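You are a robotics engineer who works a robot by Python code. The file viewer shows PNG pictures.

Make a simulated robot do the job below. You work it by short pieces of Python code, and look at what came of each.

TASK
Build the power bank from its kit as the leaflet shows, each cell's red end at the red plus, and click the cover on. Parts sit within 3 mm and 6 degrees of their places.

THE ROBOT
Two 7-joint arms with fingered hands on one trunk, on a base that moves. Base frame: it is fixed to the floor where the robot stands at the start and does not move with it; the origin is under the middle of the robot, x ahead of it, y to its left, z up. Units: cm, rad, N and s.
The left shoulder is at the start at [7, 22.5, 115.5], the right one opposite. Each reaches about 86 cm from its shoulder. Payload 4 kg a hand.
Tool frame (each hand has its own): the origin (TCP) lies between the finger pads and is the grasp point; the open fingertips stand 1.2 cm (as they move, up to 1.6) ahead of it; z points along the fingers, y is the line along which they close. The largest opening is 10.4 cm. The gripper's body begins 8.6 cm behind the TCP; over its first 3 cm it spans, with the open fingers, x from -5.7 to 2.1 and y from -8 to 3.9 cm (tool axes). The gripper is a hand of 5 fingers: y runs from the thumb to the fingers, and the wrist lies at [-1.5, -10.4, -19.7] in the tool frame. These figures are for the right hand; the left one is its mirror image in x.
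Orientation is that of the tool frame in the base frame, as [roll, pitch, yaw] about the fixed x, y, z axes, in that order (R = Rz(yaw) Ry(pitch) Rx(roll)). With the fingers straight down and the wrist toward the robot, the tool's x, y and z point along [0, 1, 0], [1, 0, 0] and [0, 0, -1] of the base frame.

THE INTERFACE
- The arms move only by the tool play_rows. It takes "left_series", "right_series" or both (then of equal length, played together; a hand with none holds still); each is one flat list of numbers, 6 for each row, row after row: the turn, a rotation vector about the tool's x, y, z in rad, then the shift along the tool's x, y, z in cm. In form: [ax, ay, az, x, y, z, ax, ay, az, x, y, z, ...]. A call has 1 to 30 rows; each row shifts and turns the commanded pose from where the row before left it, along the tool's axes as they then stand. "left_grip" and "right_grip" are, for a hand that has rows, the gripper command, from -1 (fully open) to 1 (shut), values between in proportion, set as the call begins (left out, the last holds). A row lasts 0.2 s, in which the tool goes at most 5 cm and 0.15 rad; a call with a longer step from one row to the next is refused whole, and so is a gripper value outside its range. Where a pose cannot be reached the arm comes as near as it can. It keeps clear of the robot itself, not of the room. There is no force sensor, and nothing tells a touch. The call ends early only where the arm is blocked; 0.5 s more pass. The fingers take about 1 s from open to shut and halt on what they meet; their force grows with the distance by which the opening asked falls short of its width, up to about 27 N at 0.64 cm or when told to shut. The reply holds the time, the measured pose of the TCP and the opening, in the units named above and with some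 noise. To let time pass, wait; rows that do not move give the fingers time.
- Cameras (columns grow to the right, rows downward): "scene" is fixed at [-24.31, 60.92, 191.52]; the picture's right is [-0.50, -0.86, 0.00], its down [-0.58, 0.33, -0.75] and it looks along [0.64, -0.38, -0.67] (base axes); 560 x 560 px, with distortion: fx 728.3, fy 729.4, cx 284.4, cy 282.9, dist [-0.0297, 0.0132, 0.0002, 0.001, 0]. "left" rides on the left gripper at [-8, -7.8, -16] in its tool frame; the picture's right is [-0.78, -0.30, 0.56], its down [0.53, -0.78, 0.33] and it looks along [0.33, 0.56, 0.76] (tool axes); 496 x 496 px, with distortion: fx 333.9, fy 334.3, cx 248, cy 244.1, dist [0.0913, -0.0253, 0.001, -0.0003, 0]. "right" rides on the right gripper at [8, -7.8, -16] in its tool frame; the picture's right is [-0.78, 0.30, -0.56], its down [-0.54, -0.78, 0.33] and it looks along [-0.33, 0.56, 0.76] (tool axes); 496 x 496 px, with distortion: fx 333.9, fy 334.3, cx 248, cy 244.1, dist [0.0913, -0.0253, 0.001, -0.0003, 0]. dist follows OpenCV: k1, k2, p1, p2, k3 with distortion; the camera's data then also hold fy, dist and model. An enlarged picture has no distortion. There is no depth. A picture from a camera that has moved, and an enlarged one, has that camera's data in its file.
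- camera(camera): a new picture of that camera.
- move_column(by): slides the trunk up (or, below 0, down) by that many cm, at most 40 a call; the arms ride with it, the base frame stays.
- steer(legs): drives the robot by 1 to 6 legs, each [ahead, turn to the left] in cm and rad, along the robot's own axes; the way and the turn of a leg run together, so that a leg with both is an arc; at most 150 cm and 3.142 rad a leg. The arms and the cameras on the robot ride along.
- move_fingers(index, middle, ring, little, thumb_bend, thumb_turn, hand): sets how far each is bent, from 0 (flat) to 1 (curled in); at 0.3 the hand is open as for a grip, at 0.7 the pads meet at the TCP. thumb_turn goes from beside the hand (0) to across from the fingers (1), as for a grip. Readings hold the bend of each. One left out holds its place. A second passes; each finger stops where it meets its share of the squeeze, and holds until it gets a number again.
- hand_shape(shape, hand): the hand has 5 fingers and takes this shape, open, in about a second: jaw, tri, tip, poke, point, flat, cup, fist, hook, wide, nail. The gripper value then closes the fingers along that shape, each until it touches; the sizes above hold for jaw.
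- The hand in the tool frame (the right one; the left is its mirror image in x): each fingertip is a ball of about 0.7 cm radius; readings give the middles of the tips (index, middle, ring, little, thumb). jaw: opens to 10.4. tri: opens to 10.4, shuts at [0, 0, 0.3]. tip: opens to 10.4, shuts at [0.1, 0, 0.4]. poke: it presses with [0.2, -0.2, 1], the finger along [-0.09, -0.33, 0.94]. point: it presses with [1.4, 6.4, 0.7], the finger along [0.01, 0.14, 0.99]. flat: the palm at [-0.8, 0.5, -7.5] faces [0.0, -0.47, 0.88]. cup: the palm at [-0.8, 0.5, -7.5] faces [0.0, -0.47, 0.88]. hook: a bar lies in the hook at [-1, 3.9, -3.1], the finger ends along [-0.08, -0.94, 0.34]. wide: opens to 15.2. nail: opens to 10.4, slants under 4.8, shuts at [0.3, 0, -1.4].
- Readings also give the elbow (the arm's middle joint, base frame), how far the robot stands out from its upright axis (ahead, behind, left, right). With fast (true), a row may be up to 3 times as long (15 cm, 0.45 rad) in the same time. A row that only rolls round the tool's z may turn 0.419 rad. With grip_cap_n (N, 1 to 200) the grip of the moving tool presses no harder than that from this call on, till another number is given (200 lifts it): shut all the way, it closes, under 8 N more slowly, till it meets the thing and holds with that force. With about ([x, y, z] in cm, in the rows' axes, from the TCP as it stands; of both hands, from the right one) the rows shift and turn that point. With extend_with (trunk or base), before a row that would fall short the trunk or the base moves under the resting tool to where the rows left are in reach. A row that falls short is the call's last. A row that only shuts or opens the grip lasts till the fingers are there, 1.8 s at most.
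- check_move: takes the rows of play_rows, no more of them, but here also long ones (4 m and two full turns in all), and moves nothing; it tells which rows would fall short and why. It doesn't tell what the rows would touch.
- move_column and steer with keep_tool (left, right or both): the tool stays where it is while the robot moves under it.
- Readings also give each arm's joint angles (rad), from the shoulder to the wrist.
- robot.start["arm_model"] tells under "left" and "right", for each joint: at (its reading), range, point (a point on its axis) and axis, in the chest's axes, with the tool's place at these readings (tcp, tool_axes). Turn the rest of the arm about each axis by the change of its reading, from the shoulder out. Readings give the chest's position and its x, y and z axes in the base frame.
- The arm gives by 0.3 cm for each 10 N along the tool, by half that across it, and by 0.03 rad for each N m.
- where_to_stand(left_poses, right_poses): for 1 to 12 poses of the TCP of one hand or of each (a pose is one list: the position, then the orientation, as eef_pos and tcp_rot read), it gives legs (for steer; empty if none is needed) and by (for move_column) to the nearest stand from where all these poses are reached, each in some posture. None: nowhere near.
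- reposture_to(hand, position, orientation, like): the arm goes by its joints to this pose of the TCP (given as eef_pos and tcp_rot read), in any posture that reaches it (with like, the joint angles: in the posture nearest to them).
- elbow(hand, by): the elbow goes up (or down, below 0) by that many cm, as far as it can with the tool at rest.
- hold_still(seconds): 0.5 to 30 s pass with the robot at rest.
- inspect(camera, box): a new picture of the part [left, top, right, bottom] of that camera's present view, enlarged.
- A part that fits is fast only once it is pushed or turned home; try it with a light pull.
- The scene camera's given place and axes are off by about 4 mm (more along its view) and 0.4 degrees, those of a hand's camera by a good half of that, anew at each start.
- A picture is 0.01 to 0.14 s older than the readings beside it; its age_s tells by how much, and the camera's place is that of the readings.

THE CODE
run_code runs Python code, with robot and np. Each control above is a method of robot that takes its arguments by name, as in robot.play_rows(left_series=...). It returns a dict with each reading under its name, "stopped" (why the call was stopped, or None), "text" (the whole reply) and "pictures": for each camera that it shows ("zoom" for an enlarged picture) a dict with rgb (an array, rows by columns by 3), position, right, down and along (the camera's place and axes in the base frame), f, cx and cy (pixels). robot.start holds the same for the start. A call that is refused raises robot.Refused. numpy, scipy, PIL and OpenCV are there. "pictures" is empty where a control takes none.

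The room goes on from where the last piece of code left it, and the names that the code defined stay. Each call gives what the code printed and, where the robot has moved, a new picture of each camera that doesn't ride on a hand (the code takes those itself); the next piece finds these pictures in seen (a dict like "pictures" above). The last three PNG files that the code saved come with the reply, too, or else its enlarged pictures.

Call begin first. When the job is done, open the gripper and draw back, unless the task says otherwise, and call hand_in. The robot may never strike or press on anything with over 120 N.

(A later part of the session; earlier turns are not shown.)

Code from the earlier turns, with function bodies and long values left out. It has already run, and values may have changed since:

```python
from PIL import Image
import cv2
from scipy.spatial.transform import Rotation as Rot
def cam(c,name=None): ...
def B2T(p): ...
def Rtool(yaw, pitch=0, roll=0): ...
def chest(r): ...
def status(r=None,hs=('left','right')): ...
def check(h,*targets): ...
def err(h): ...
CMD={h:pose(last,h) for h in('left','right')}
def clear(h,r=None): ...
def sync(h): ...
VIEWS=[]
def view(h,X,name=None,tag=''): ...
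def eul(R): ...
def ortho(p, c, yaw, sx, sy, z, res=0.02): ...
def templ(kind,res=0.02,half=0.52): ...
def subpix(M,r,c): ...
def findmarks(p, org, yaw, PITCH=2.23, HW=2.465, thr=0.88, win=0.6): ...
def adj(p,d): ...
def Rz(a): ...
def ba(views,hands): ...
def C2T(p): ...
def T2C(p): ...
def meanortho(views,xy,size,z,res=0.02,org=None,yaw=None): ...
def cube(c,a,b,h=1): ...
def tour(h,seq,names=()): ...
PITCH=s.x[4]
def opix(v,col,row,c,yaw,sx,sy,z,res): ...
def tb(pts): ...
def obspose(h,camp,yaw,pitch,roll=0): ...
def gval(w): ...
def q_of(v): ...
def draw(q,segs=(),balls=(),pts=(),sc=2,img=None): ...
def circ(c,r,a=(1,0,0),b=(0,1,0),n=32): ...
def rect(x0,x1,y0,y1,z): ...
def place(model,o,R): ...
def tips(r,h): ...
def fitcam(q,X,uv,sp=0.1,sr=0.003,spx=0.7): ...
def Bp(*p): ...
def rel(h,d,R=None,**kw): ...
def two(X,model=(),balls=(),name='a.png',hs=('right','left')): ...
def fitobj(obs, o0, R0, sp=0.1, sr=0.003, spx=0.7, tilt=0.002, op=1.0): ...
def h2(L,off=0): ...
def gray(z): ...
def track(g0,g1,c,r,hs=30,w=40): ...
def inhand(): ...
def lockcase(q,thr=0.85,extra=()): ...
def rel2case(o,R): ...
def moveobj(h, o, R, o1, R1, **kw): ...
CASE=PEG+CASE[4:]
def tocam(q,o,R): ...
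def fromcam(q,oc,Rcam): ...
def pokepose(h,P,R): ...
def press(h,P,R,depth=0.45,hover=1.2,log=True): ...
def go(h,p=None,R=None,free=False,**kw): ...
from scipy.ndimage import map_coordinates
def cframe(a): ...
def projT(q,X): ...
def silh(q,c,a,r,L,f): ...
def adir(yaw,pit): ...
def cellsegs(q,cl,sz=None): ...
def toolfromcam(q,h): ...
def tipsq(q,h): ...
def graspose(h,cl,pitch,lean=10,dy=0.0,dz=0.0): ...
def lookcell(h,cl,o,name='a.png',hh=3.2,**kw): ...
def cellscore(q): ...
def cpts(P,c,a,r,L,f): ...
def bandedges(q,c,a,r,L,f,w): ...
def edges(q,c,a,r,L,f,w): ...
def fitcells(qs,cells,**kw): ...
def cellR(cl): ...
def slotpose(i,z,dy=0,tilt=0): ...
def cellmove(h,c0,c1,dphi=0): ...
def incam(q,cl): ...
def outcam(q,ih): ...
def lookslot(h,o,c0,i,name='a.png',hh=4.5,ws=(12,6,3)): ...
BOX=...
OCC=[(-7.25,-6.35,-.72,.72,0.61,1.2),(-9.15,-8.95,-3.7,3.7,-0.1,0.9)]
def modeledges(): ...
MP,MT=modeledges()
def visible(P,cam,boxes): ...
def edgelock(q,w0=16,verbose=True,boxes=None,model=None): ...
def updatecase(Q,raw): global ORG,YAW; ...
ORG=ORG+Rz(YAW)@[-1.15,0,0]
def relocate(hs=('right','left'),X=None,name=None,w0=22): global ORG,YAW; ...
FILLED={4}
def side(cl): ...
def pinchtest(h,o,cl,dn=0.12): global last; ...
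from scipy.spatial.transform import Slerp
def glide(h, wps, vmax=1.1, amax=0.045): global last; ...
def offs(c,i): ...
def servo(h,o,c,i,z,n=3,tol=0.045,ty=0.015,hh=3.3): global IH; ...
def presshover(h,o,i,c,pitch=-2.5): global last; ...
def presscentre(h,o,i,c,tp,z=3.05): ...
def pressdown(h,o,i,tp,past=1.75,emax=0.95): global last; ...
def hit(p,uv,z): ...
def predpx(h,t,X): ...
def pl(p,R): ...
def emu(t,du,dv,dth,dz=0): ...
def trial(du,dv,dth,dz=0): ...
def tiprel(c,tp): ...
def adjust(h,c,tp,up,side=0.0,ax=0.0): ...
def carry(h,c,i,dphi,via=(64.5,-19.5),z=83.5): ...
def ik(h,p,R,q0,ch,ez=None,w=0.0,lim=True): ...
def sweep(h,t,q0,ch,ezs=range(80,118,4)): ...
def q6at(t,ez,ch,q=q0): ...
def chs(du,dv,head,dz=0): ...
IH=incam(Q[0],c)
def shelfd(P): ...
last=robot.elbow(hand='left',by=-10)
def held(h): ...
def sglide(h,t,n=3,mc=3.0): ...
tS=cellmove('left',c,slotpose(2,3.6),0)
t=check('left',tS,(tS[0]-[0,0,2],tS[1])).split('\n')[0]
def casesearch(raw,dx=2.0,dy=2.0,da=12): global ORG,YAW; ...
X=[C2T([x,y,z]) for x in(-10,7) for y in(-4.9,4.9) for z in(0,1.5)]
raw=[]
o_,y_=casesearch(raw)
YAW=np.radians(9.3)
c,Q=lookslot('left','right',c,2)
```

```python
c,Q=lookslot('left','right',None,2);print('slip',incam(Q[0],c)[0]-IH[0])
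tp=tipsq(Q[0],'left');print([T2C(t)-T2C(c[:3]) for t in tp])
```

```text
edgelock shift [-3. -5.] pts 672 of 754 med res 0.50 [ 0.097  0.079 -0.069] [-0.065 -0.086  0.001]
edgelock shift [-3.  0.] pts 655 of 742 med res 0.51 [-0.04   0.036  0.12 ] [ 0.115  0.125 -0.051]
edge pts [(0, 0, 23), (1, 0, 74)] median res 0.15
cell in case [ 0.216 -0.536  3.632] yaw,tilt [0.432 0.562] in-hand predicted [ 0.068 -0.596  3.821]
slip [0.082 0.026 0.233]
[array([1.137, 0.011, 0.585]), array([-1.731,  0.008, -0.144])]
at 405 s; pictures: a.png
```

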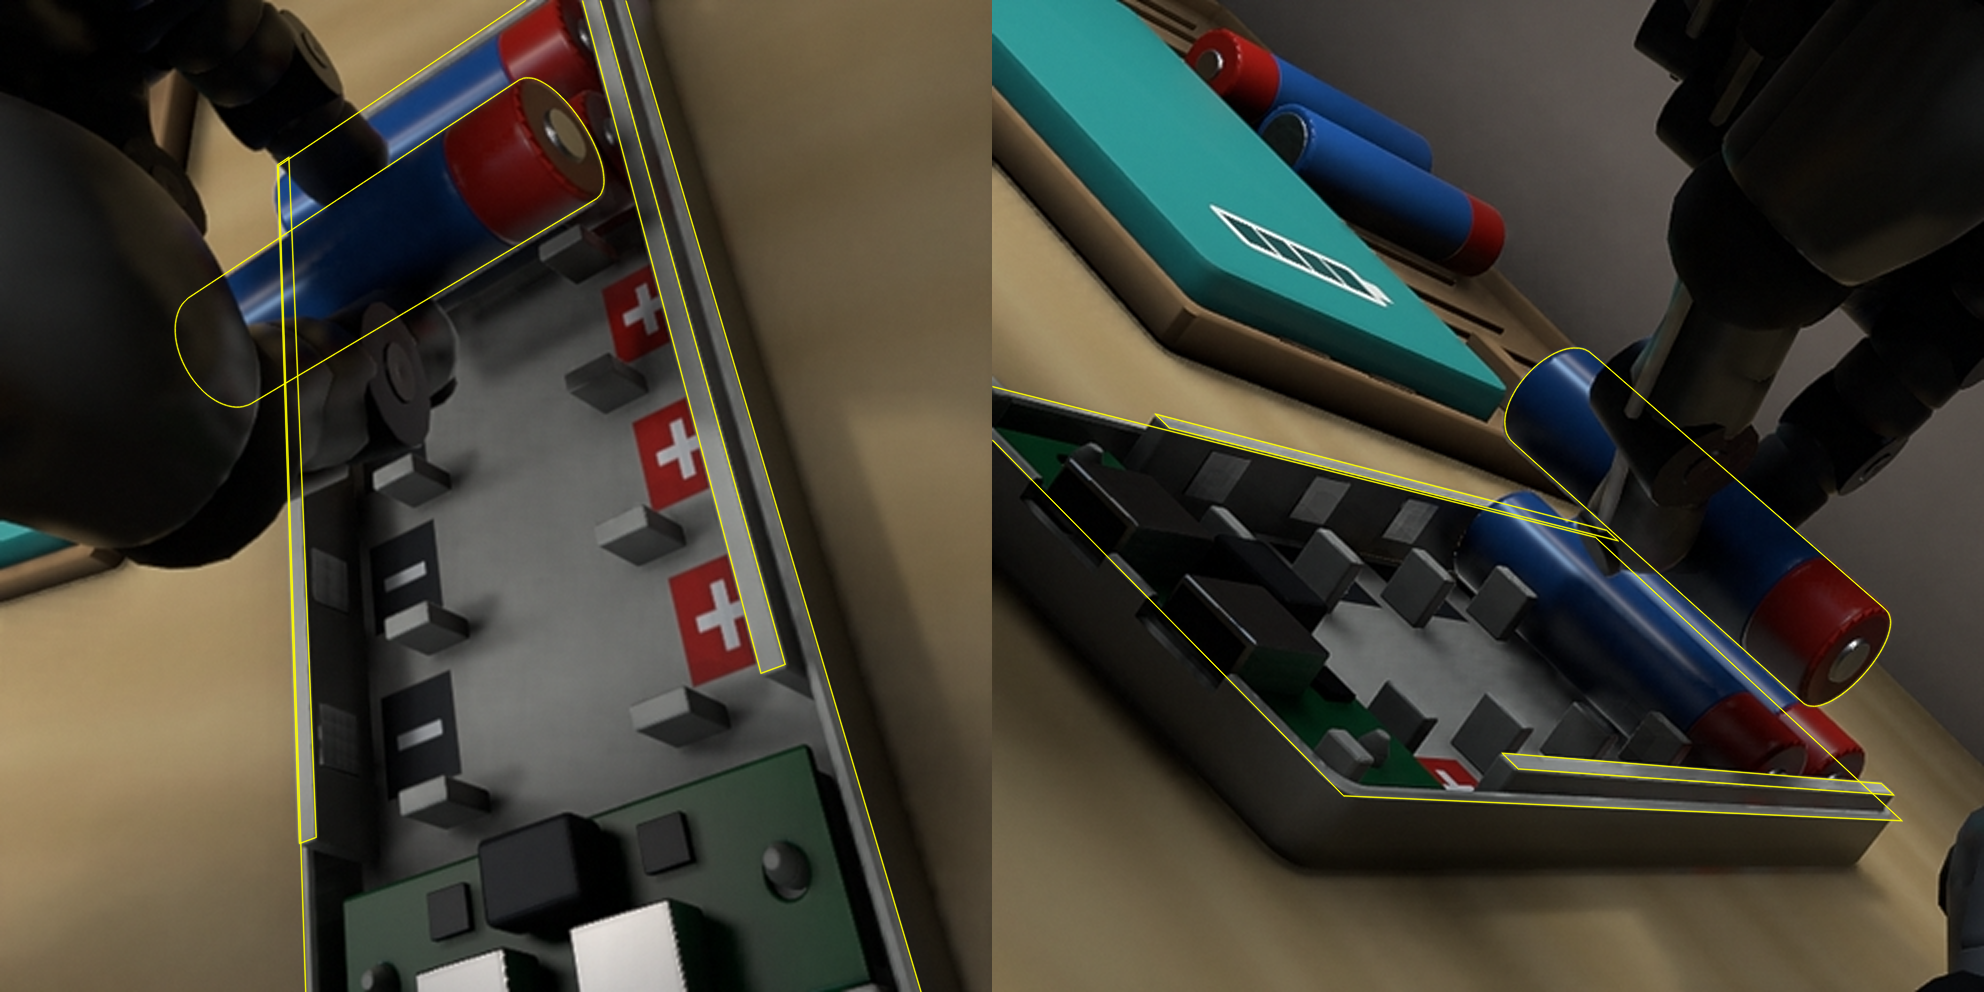

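```python
IH=incam(Q[0],c)
go('left',*cellmove('left',c,slotpose(2,2.8,0.1,-2),-4),step=0.3,astep=0.03)
c,Q=lookslot('left','right',None,2,hh=3.8,ws=(8,4,2));IH=incam(Q[0],c)
go('left',*cellmove('left',c,slotpose(2,2.35,0.1,-3)),step=0.2,astep=0.03)
c,Q=lookslot('left','right',None,2,hh=3.5,ws=(6,3,2));IH=incam(Q[0],c);print(err('left'),clear('left'))
```

```text
edgelock shift [-2. -2.] pts 639 of 765 med res 0.51 [ 0.066 -0.012 -0.163] [ 0.023 -0.137  0.119]
edgelock shift [-2.  1.] pts 646 of 742 med res 0.54 [-0.047  0.045  0.121] [0.126 0.11  0.005]
edge pts [(0, 0, 25), (1, 0, 61)] median res 0.17
cell in case [-0.008 -0.004  2.683] yaw,tilt [ 0.613 -1.318] in-hand predicted [0.067 0.032 2.664]
edgelock shift [-6. -7.] pts 630 of 756 med res 0.53 [ 0.151  0.073 -0.169] [-0.105 -0.084  0.199]
edgelock shift [-2.  0.] pts 651 of 742 med res 0.52 [-0.02   0.022  0.087] [ 0.088  0.071 -0.021]
edge pts [(0, 0, 25), (1, 0, 57)] median res 0.19
cell in case [0.137 0.106 2.366] yaw,tilt [-0.026 -3.605] in-hand predicted [0.142 0.113 2.357]
(array([-0.04 ,  0.14 ,  0.217]), array([ 0.251, -0.061,  0.309])) 13.3
at 407 s; pictures: scene, a.png
```

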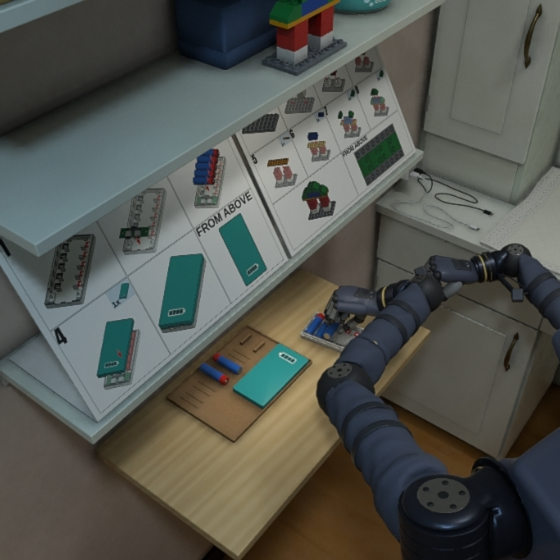

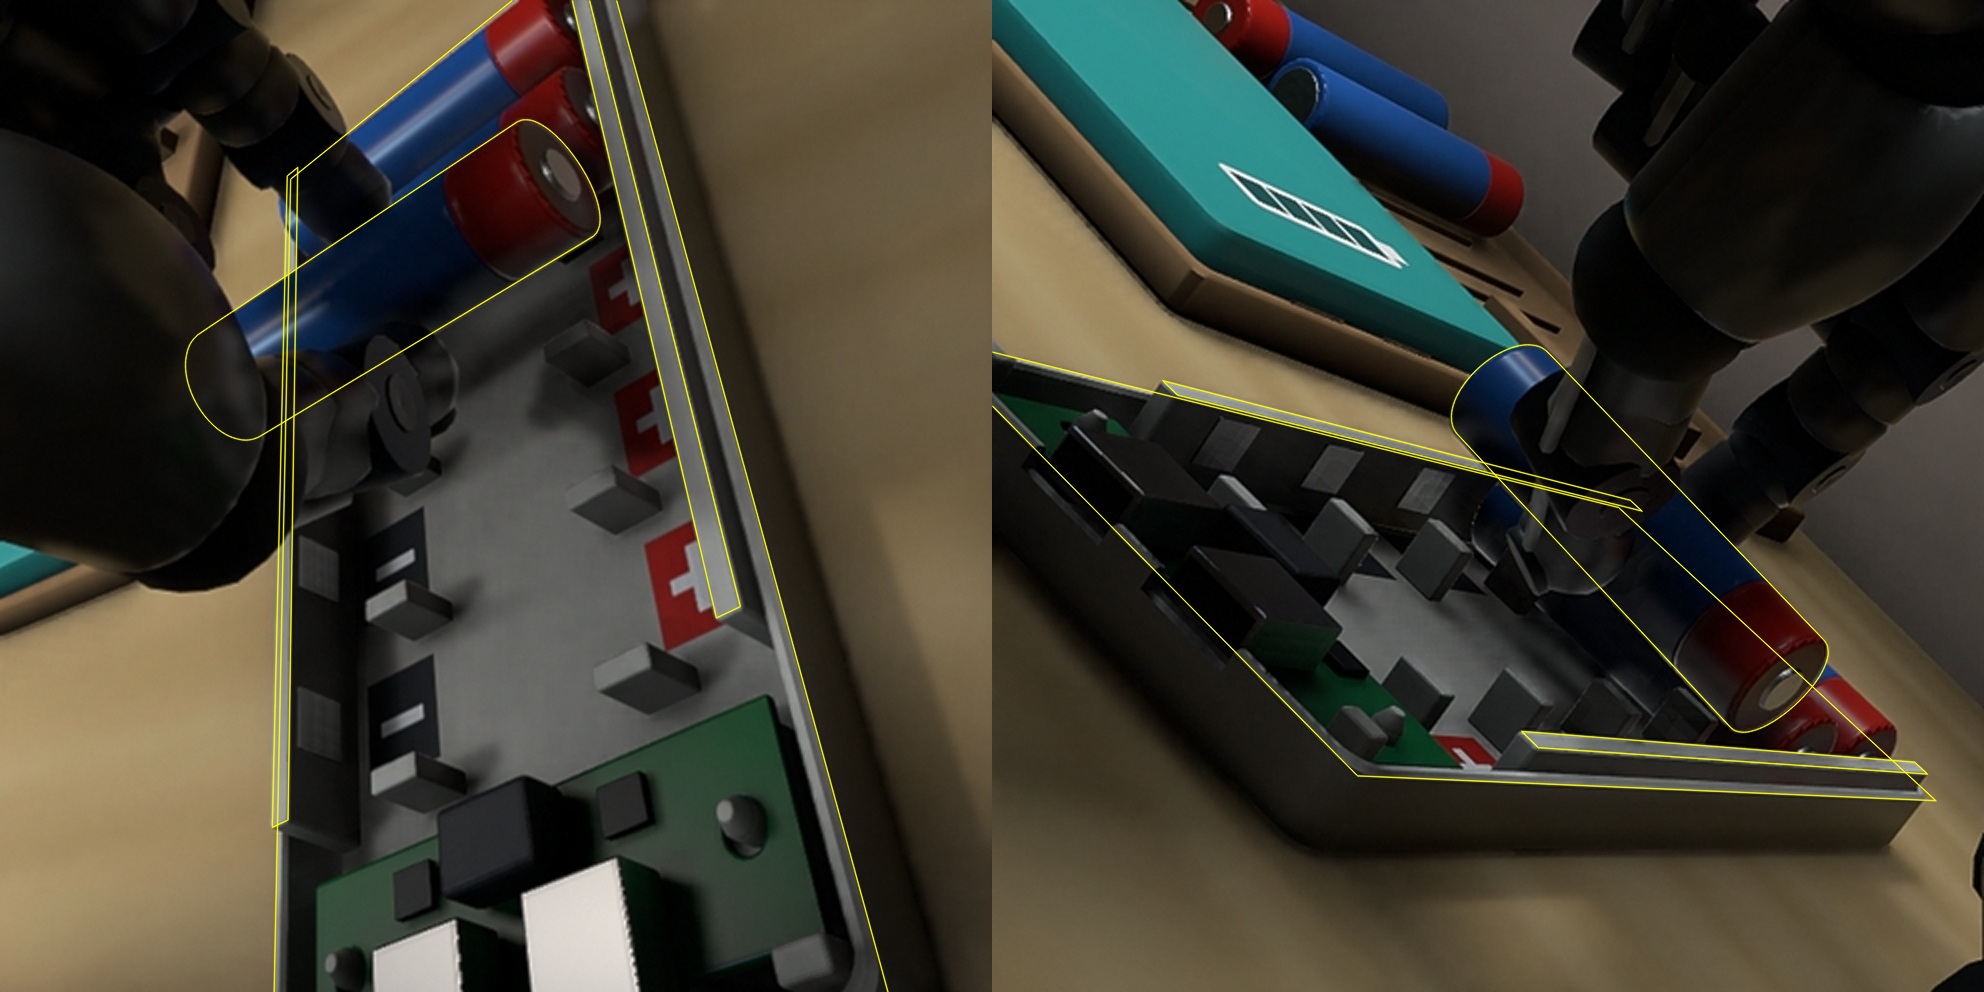

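```python
go('left',*cellmove('left',c,slotpose(2,1.98,0.1,-3.6)),step=0.15,astep=0.03)
c,Q=lookslot('left','right',None,2,hh=3.3,ws=(4,3,2));print(incam(Q[0],c)[0]-IH[0],err('left'))
go('left',*cellmove('left',c,slotpose(2,1.95,-0.09,-3.0)),step=0.1,astep=0.03)
c,Q=lookslot('left','right',None,2,hh=3.3,ws=(4,3,2));print(incam(Q[0],c)[0]-IH[0],err('left'))
```

```text
edgelock shift [-2. -7.] pts 627 of 759 med res 0.54 [ 0.07   0.095 -0.1  ] [-0.112 -0.038  0.202]
edgelock shift [-2.  1.] pts 625 of 742 med res 0.52 [-0.037  0.055  0.095] [0.132 0.096 0.053]
edge pts [(0, 0, 22), (1, 0, 54)] median res 0.17
cell in case [-0.023  0.107  2.049] yaw,tilt [ 0.203 -3.215] in-hand predicted [-0.     0.126  2.035]
[ 0.002 -0.003 -0.033] (array([0.076, 0.045, 0.212]), array([ 0.144, -0.087,  0.226]))
edgelock shift [  0. -10.] pts 611 of 769 med res 0.47 [ 0.039  0.103 -0.117] [-0.283 -0.103  0.249]
edgelock shift [-2.  1.] pts 637 of 743 med res 0.51 [-0.041  0.035  0.116] [0.115 0.097 0.056]
edge pts [(0, 0, 21), (1, 0, 52)] median res 0.15
cell in case [-0.148  0.016  1.929] yaw,tilt [-0.343 -2.886] in-hand predicted [-0.137  0.027  1.918]
[-0.001 -0.005 -0.019] (array([0.029, 0.199, 0.112]), array([ 0.085, -0.408, -0.07 ]))
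at 409 s; pictures: scene, a.png
```

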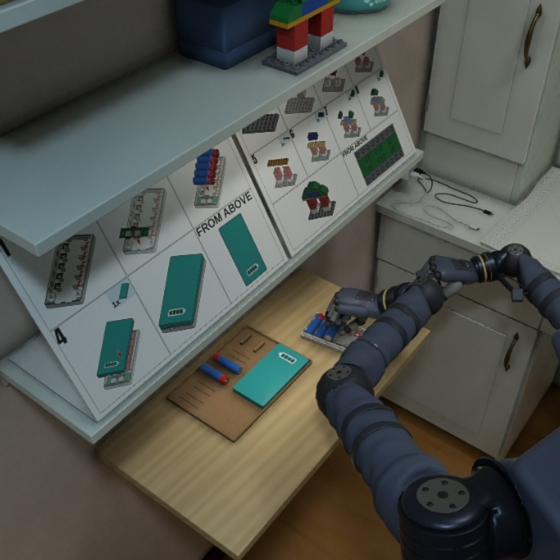

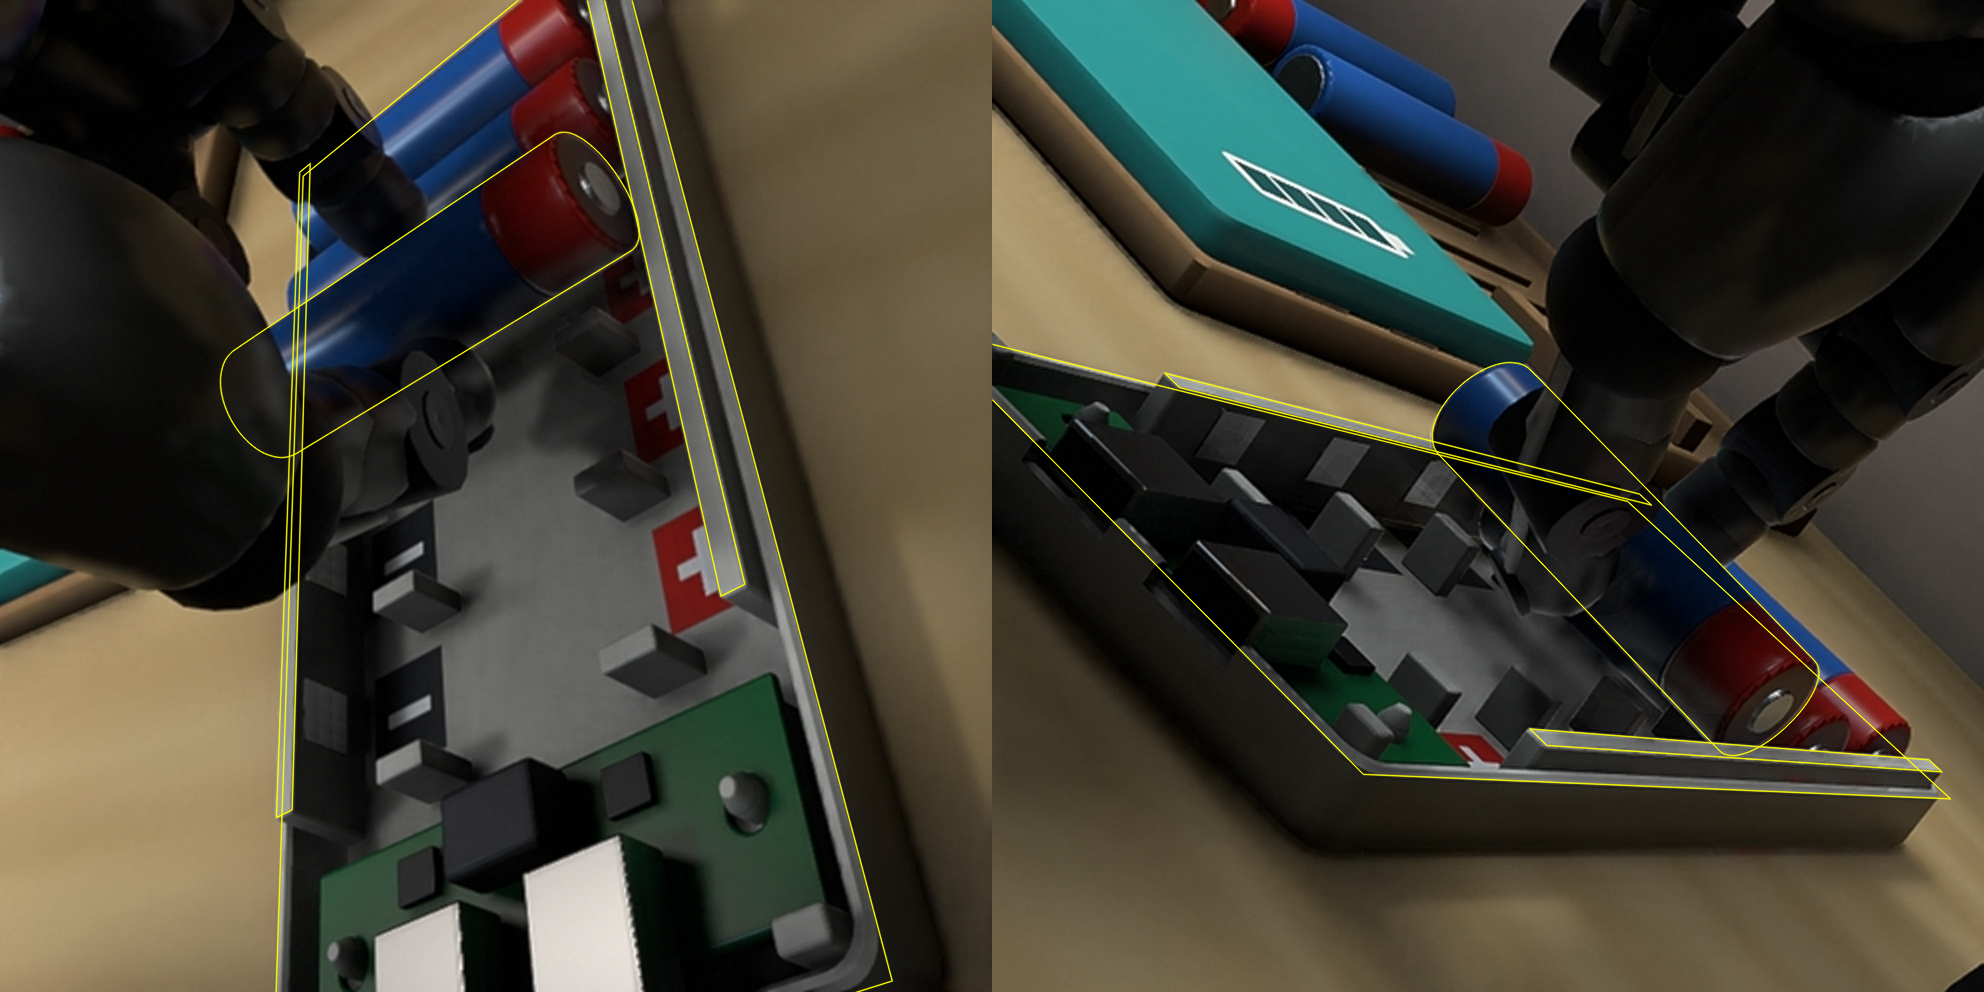

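```python
IH=incam(Q[0],c)
go('left',*cellmove('left',c,slotpose(2,1.8,-0.04,-1.5)),step=0.1,astep=0.03)
c,Q=lookslot('left','right',None,2,hh=3.3,ws=(4,3,2));print(incam(Q[0],c)[0]-IH[0],err('left'))
```

```text
edgelock shift [ -1. -12.] pts 604 of 756 med res 0.48 [ 0.034  0.149 -0.236] [-0.128 -0.078  0.338]
edgelock shift [0. 2.] pts 644 of 742 med res 0.51 [-0.15  -0.034  0.132] [0.034 0.189 0.099]
edge pts [(0, 0, 19), (1, 0, 50)] median res 0.21
cell in case [-0.034 -0.056  1.854] yaw,tilt [-0.461 -1.754] in-hand predicted [ 0.011 -0.033  1.83 ]
[-0.     0.003 -0.056] (array([0.122, 0.008, 0.189]), array([ 0.194, -0.082,  0.162]))
at 410 s; pictures: scene, a.png
```

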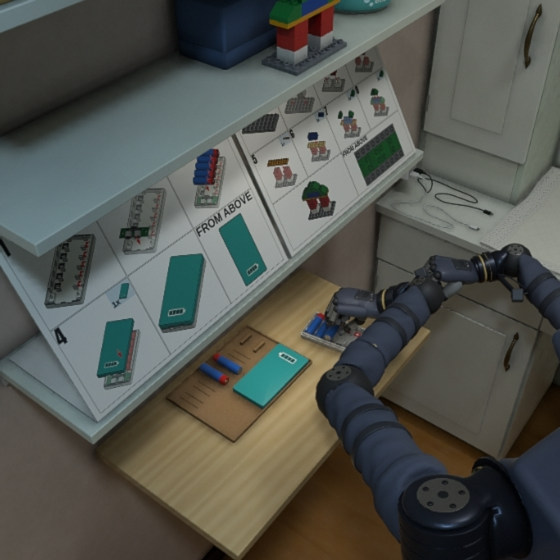

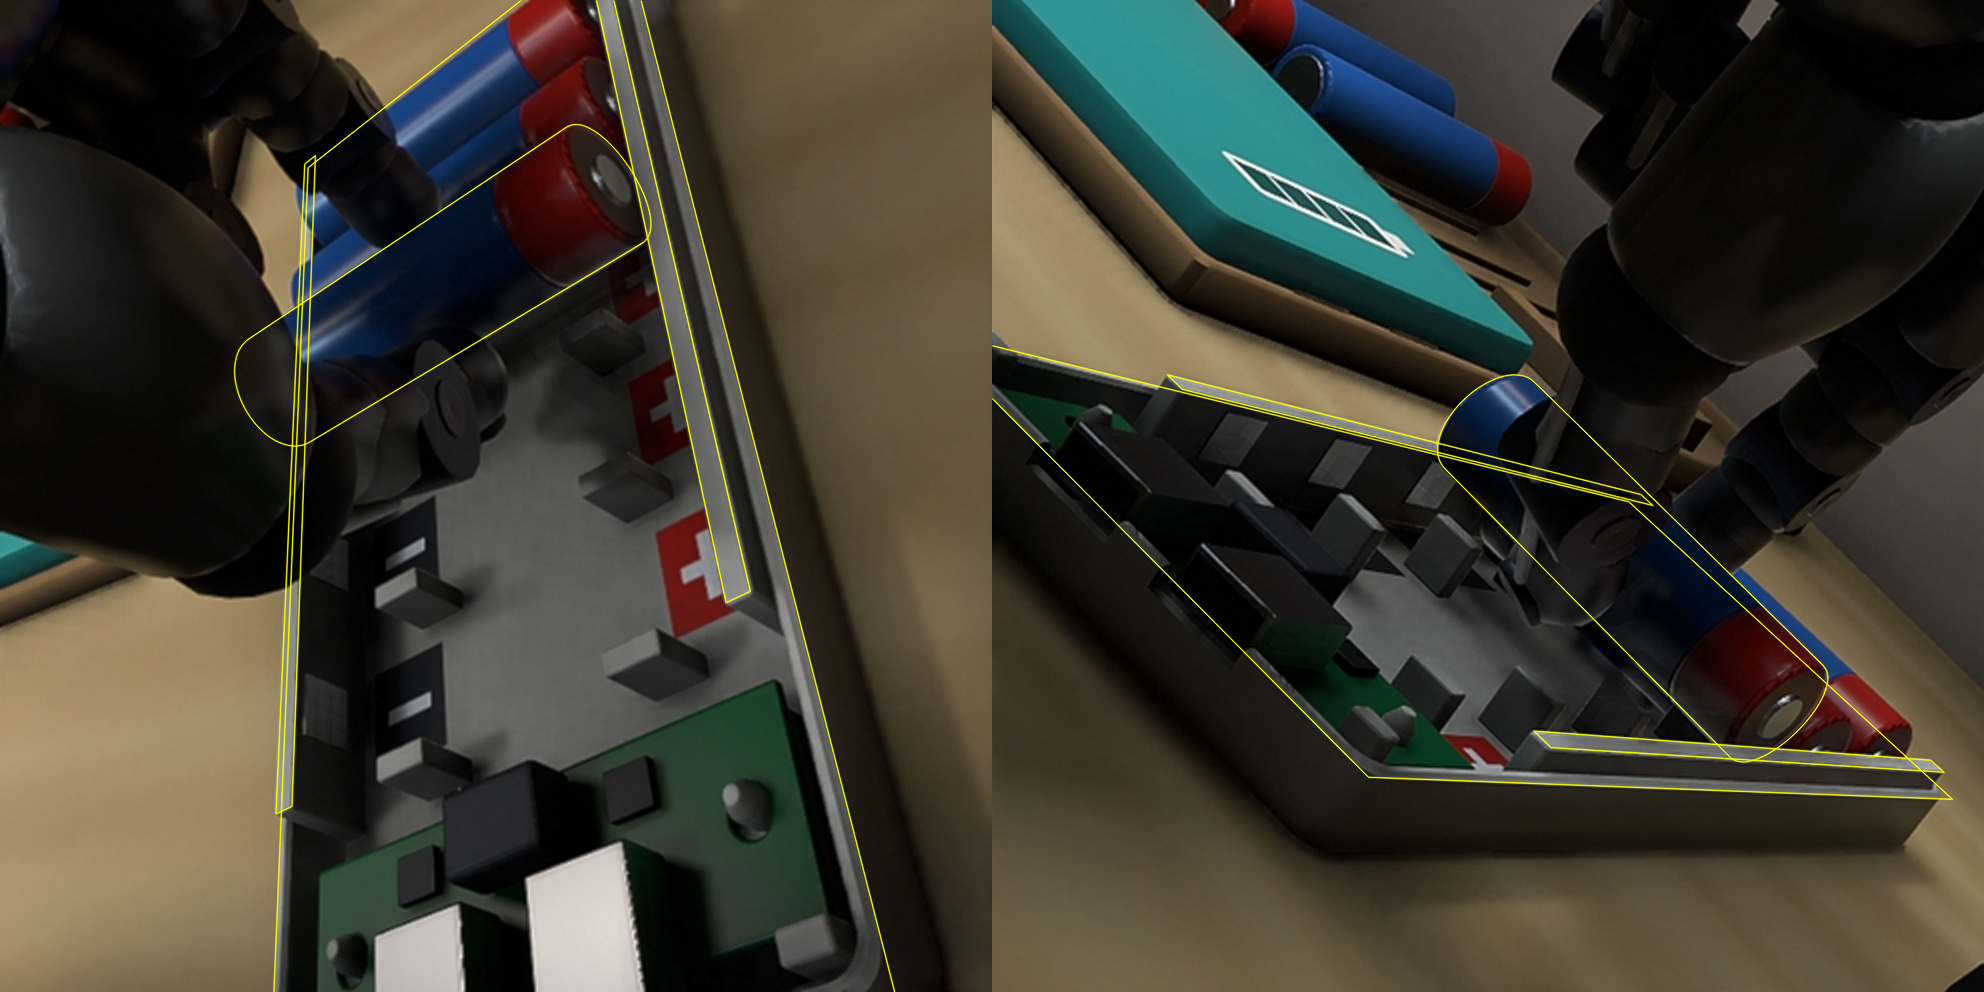

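```python
go('left',*cellmove('left',c,slotpose(2,1.58,-0.02,-0.3)),step=0.1,astep=0.03)
c,Q=lookslot('left','right',None,2,hh=3.3,ws=(4,3,2));print(incam(Q[0],c)[0]-IH[0],err('left'))
```

```text
edgelock shift [ -3. -15.] pts 609 of 753 med res 0.49 [-0.013  0.388 -0.168] [0.295 0.355 0.582]
edgelock shift [4. 6.] pts 632 of 742 med res 0.55 [-0.571 -0.366  0.042] [-0.361  0.714  0.097]
edge pts [(0, 0, 20), (1, 0, 55)] median res 0.07
cell in case [0.022 0.025 1.64 ] yaw,tilt [2.535 0.937] in-hand predicted [0.063 0.14  1.6  ]
[ 0.054 -0.058 -0.101] (array([0.2  , 0.001, 0.342]), array([0.13 , 0.013, 0.129]))
at 410 s; pictures: scene, a.png
```

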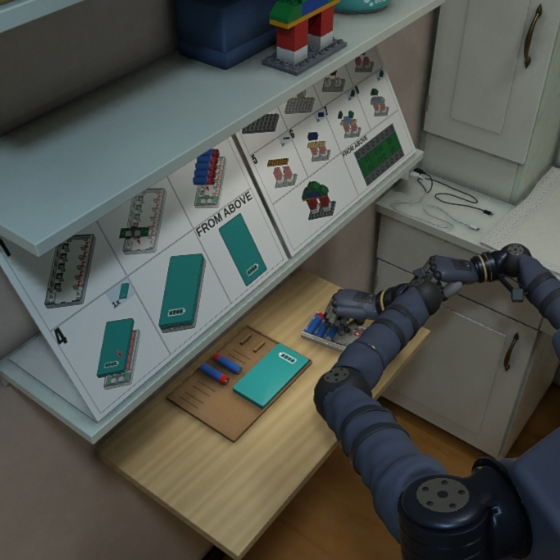

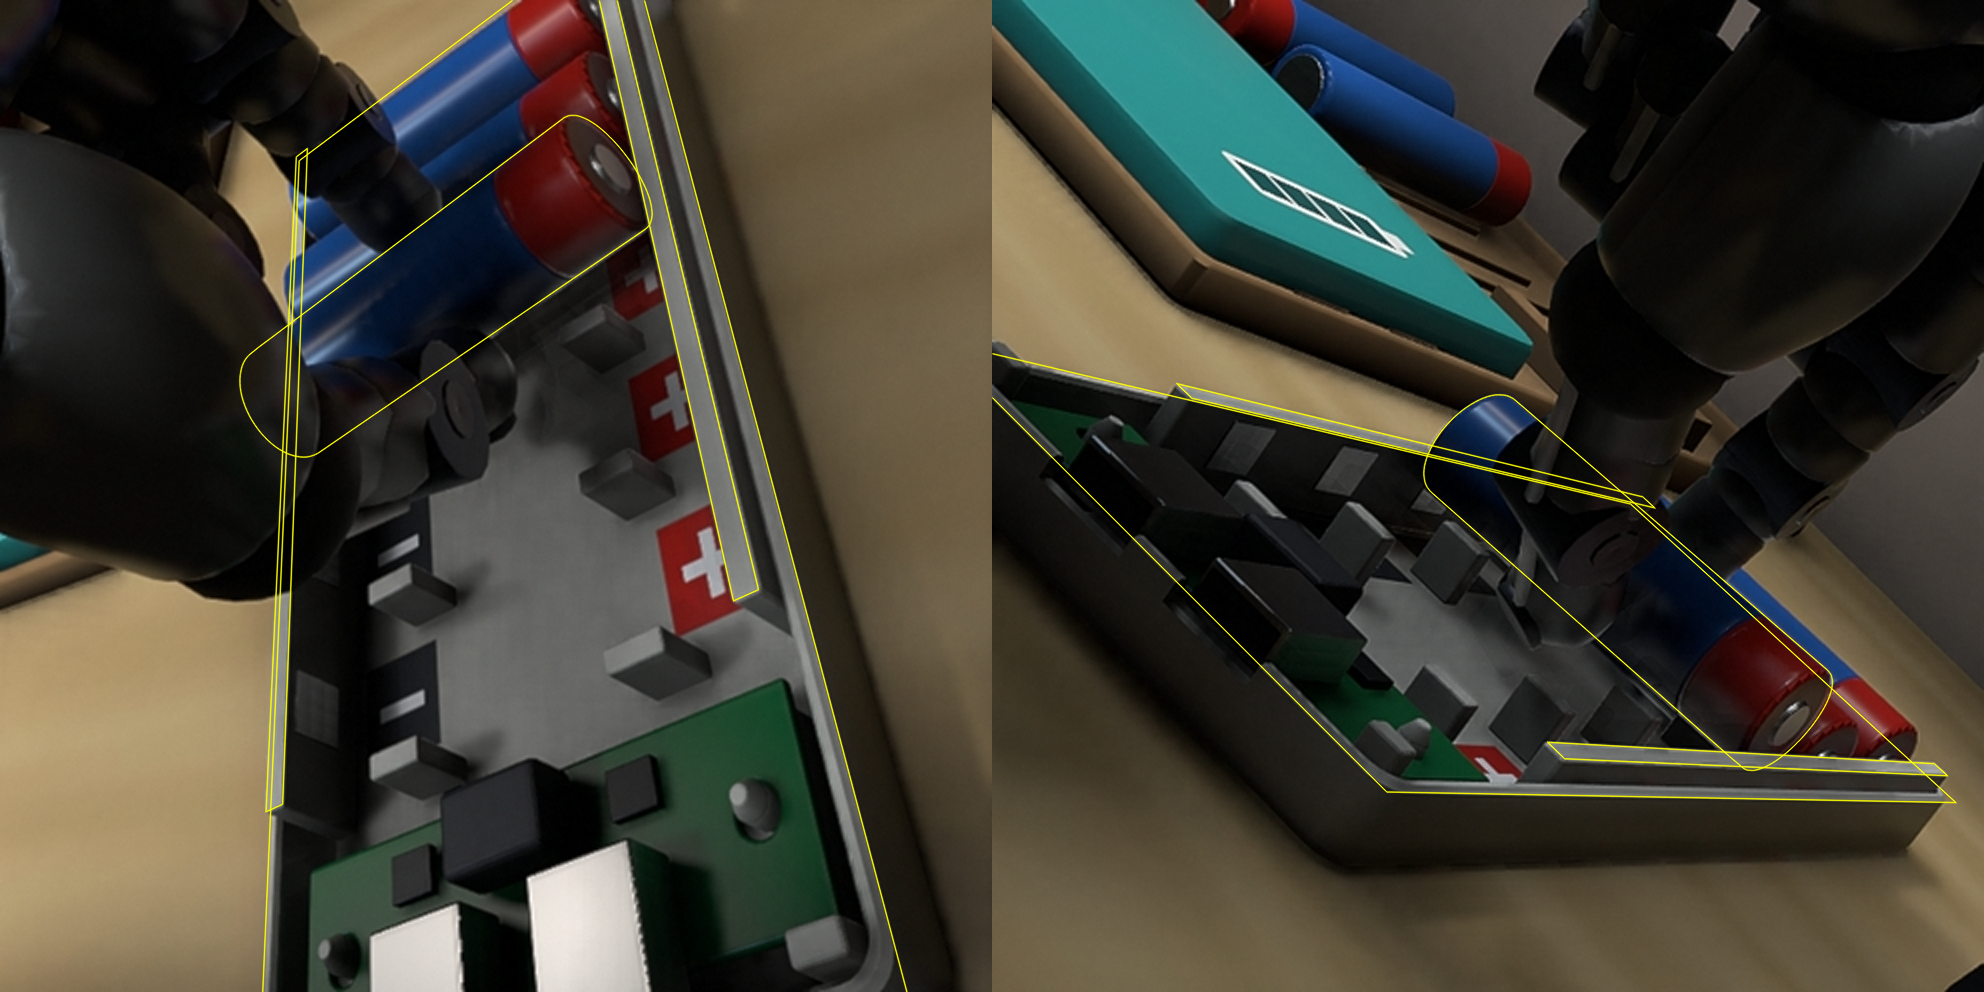

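```python
rel('left',[0,0,0.05])
last=robot.play_rows(left_series=[0]*12,left_grip=gval(2.15));print(last['left_width'],last['left_fingertips'])
rel('left',[-0.2,0,2.4],step=0.5)
Q=relocate(hs=('left','right'),w0=14);print(ORG,np.degrees(YAW))
c,Q=lookslot('left','right',slotpose(2,1.62),2,hh=3.3,ws=(6,3,2))
```

```text
2.02 [[-0.02, 1.82, 0.4], [0.86, -0.39, -4.93], [2.48, -0.61, -5.74], [3.72, -0.73, -6.3], [0.01, -1.93, 0.33]]
case from views [[ 59.239 -27.479  80.357]
 [ 58.971 -27.628  80.285]] [9.843 9.84 ]
edgelock shift [-4. -5.] pts 657 of 780 med res 0.47 [ 0.069  0.071 -0.105] [-0.041  0.056  0.085]
edgelock shift [-2.  1.] pts 636 of 742 med res 0.52 [-0.056 -0.014  0.147] [ 0.05   0.114 -0.065]
case from views [[ 59.239 -27.472  80.349]
 [ 58.961 -27.635  80.289]] [9.882 9.886]
[ 59.1   -27.553  80.293] 9.883925527612655
edgelock shift [-4. -6.] pts 644 of 756 med res 0.47 [ 0.116  0.075 -0.091] [-0.082 -0.048  0.132]
edgelock shift [-2.  1.] pts 639 of 747 med res 0.53 [-0.051 -0.005  0.139] [ 0.078  0.112 -0.064]
edge pts [(0, 0, 22), (1, 0, 50)] median res 0.10
cell in case [0.163 0.097 1.594] yaw,tilt [ 1.189 -3.171] in-hand predicted [0.   0.   1.62]
at 419 s; pictures: scene, a.png
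```

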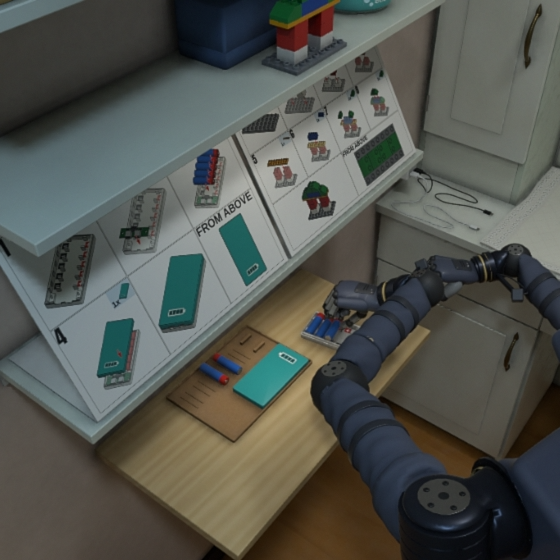

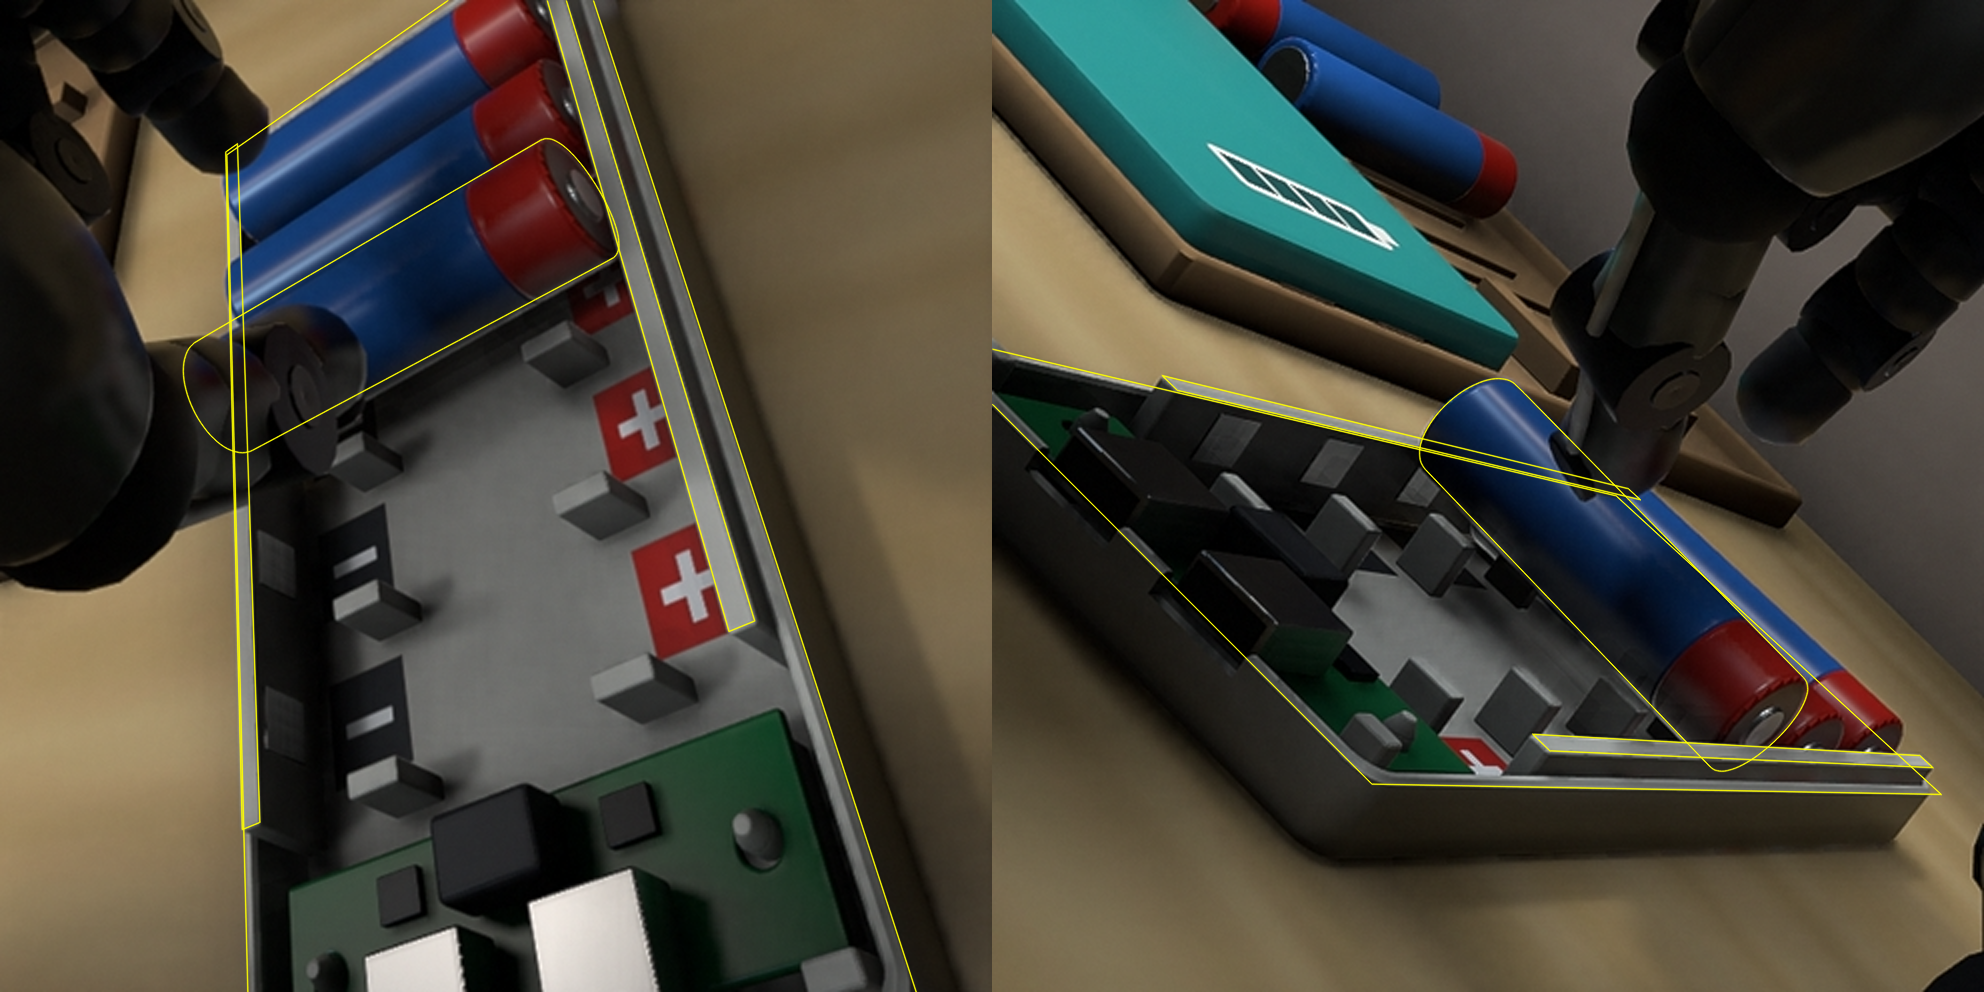

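```python
t=(C2T([0,0,4.3]),Rtool(np.degrees(YAW),-2.5,0));print(check('left',t,(C2T([0,0,1.2]),t[1])).split('\n')[0],q6at(t,100,chest(last),np.array(last['left_joint angles'])))
c,Q,tp=presshover('left','right',2,c);status(hs=['left']);print(clear('left'))
```

```text
every row is in reach (array([ 1.23,  0.12, -1.17,  1.11,  0.41, -1.71,  1.5 ]), np.float64(0.0), array([ 41.9,   2.3, 100. ]))
edgelock shift [-4. -7.] pts 798 of 951 med res 0.54 [ 0.12   0.166 -0.034] [ 0.02  -0.012  0.083]
edgelock shift [-2.  1.] pts 630 of 747 med res 0.50 [-0.03  -0.006  0.085] [ 0.07  0.11 -0.03]
edge pts [(0, 0, 26), (1, 0, 51)] median res 0.12
cell in case [0.083 0.045 1.63 ] yaw,tilt [-3.736 -2.045] in-hand predicted [0.163 0.097 1.594]
tips [array([ 0.826, -0.034,  4.152]), array([-0.821, -0.067,  4.07 ])] 0.28 (array([-0.006,  0.102,  0.177]), array([0.026, 0.181, 0.086]))
left tcp [ 59.094 -27.451  84.77 ] yaw 10.0 z [0.04, 0.008, -0.999] w 0.28 wrist [ 47.624 -27.889 104.161] elbow [ 42.25    2.504 100.641] q [1.257, 0.131, -1.204, 1.121, 0.45, -1.716, 1.525]
base [-4.1, 0.04, -0.156] chest [ -3.666   1.523 110.12 ] stopped None t 425.6
5.6
at 427 s; pictures: scene, a.png
```

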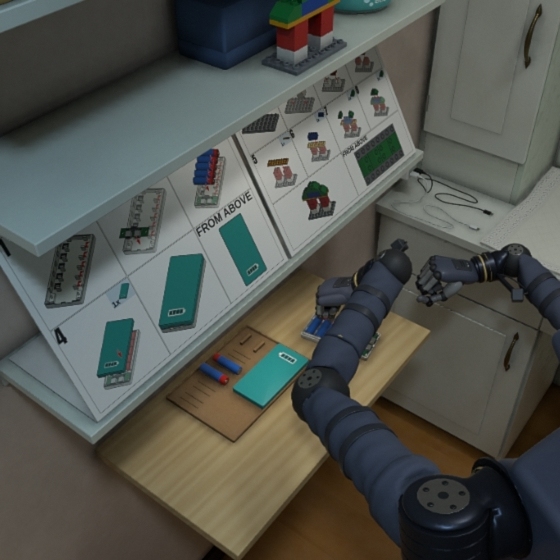

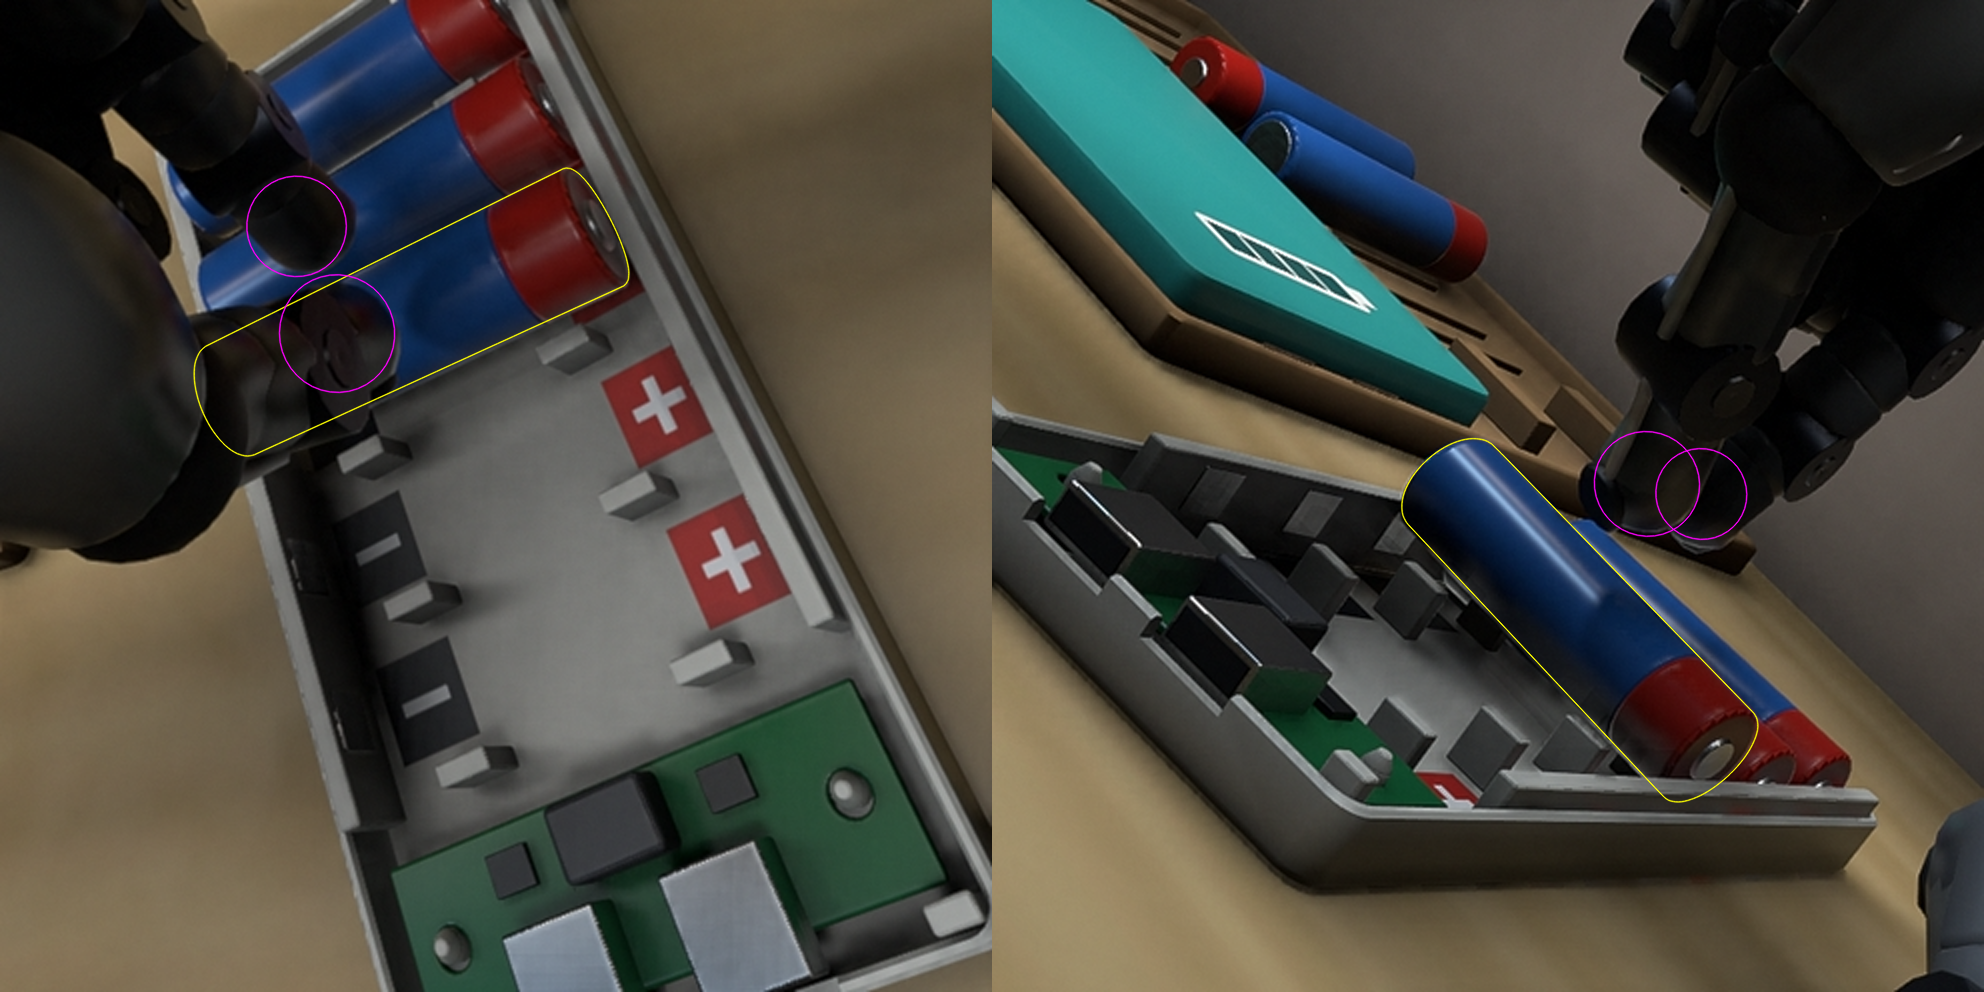

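```python
c,Q,tp=presscentre('left','right',2,c,tp,z=3.2)
m=(tp[0]+tp[1])/2
if abs(m[0])<0.2: c,Q=pressdown('left','right',2,tp,past=1.65,emax=1.1)
```

```text
edgelock shift [ -4. -10.] pts 747 of 915 med res 0.58 [0.197 0.145 0.013] [-0.315 -0.184  0.282]
edgelock shift [-2.  1.] pts 624 of 747 med res 0.54 [-0.04  -0.008  0.104] [ 0.064  0.107 -0.025]
edge pts [(0, 0, 23), (1, 0, 49)] median res 0.13
cell in case [0.027 0.022 1.638] yaw,tilt [-4.369  1.344] in-hand predicted [0.083 0.045 1.63 ]
tips [array([0.884, 0.056, 3.266]), array([-1.007,  0.05 ,  3.251])] 0.25 (array([0.117, 0.099, 0.218]), array([0.139, 0.201, 0.087]))
0.25 [0.018 0.043 0.218] [ 0.076 -0.101  0.144] 0.25 [-0.04, 0.96, 0.34] [-0.04, -0.93, 0.28]
0.50 [-0.093  0.166  0.378] [ 0.076 -0.101  0.144] 0.25 [-0.04, 0.96, 0.34] [-0.04, -0.93, 0.28]
0.75 [0.032 0.103 0.428] [ 0.076 -0.101  0.144] 0.53 [-0.04, 0.96, 0.34] [-0.03, -1.0, 0.3]
1.00 [-0.036  0.044  0.658] [ 0.019 -0.111  0.086] 0.55 [-0.04, 0.96, 0.34] [-0.03, -1.0, 0.3]
1.25 [0.164 0.21  0.648] [-0.206 -0.15   0.144] 0.12 [-0.14, 0.91, 0.49] [-0.03, -1.0, 0.3]
1.50 [0.066 0.056 0.748] [-0.263 -0.16  -0.085] 0.56 [-0.04, 0.96, 0.4] [-0.03, -1.0, 0.3]
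1.70 [-0.005  0.118  0.778] [-0.376 -0.179 -0.085] 0.57 [-0.07, 0.91, 0.37] [-0.02, -0.95, 0.31]
1.90 [-0.03   0.085  0.948] [-0.309 -0.226  0.144] 0.6 [-0.02, 1.0, 0.37] [-0.02, -0.95, 0.31]
2.04 [-0.004 -0.034  0.916] [-0.263 -0.16   0.087] 0.57 [-0.02, 1.0, 0.37] [-0.02, -0.95, 0.31]
edgelock shift [-4. -7.] pts 731 of 915 med res 0.60 [ 0.117 -0.052 -0.106] [-0.437 -0.016  0.259]
edgelock shift [-3.  1.] pts 595 of 747 med res 0.51 [-0.04   0.001  0.102] [ 0.077  0.13  -0.016]
edge pts [(0, 0, 35), (1, 0, 39)] median res 0.13
cell in case [-0.002  0.04   0.87 ] yaw,tilt [-1.641  0.246] in-hand predicted [0.   0.   0.88]
at 442 s; pictures: scene, a.png
```

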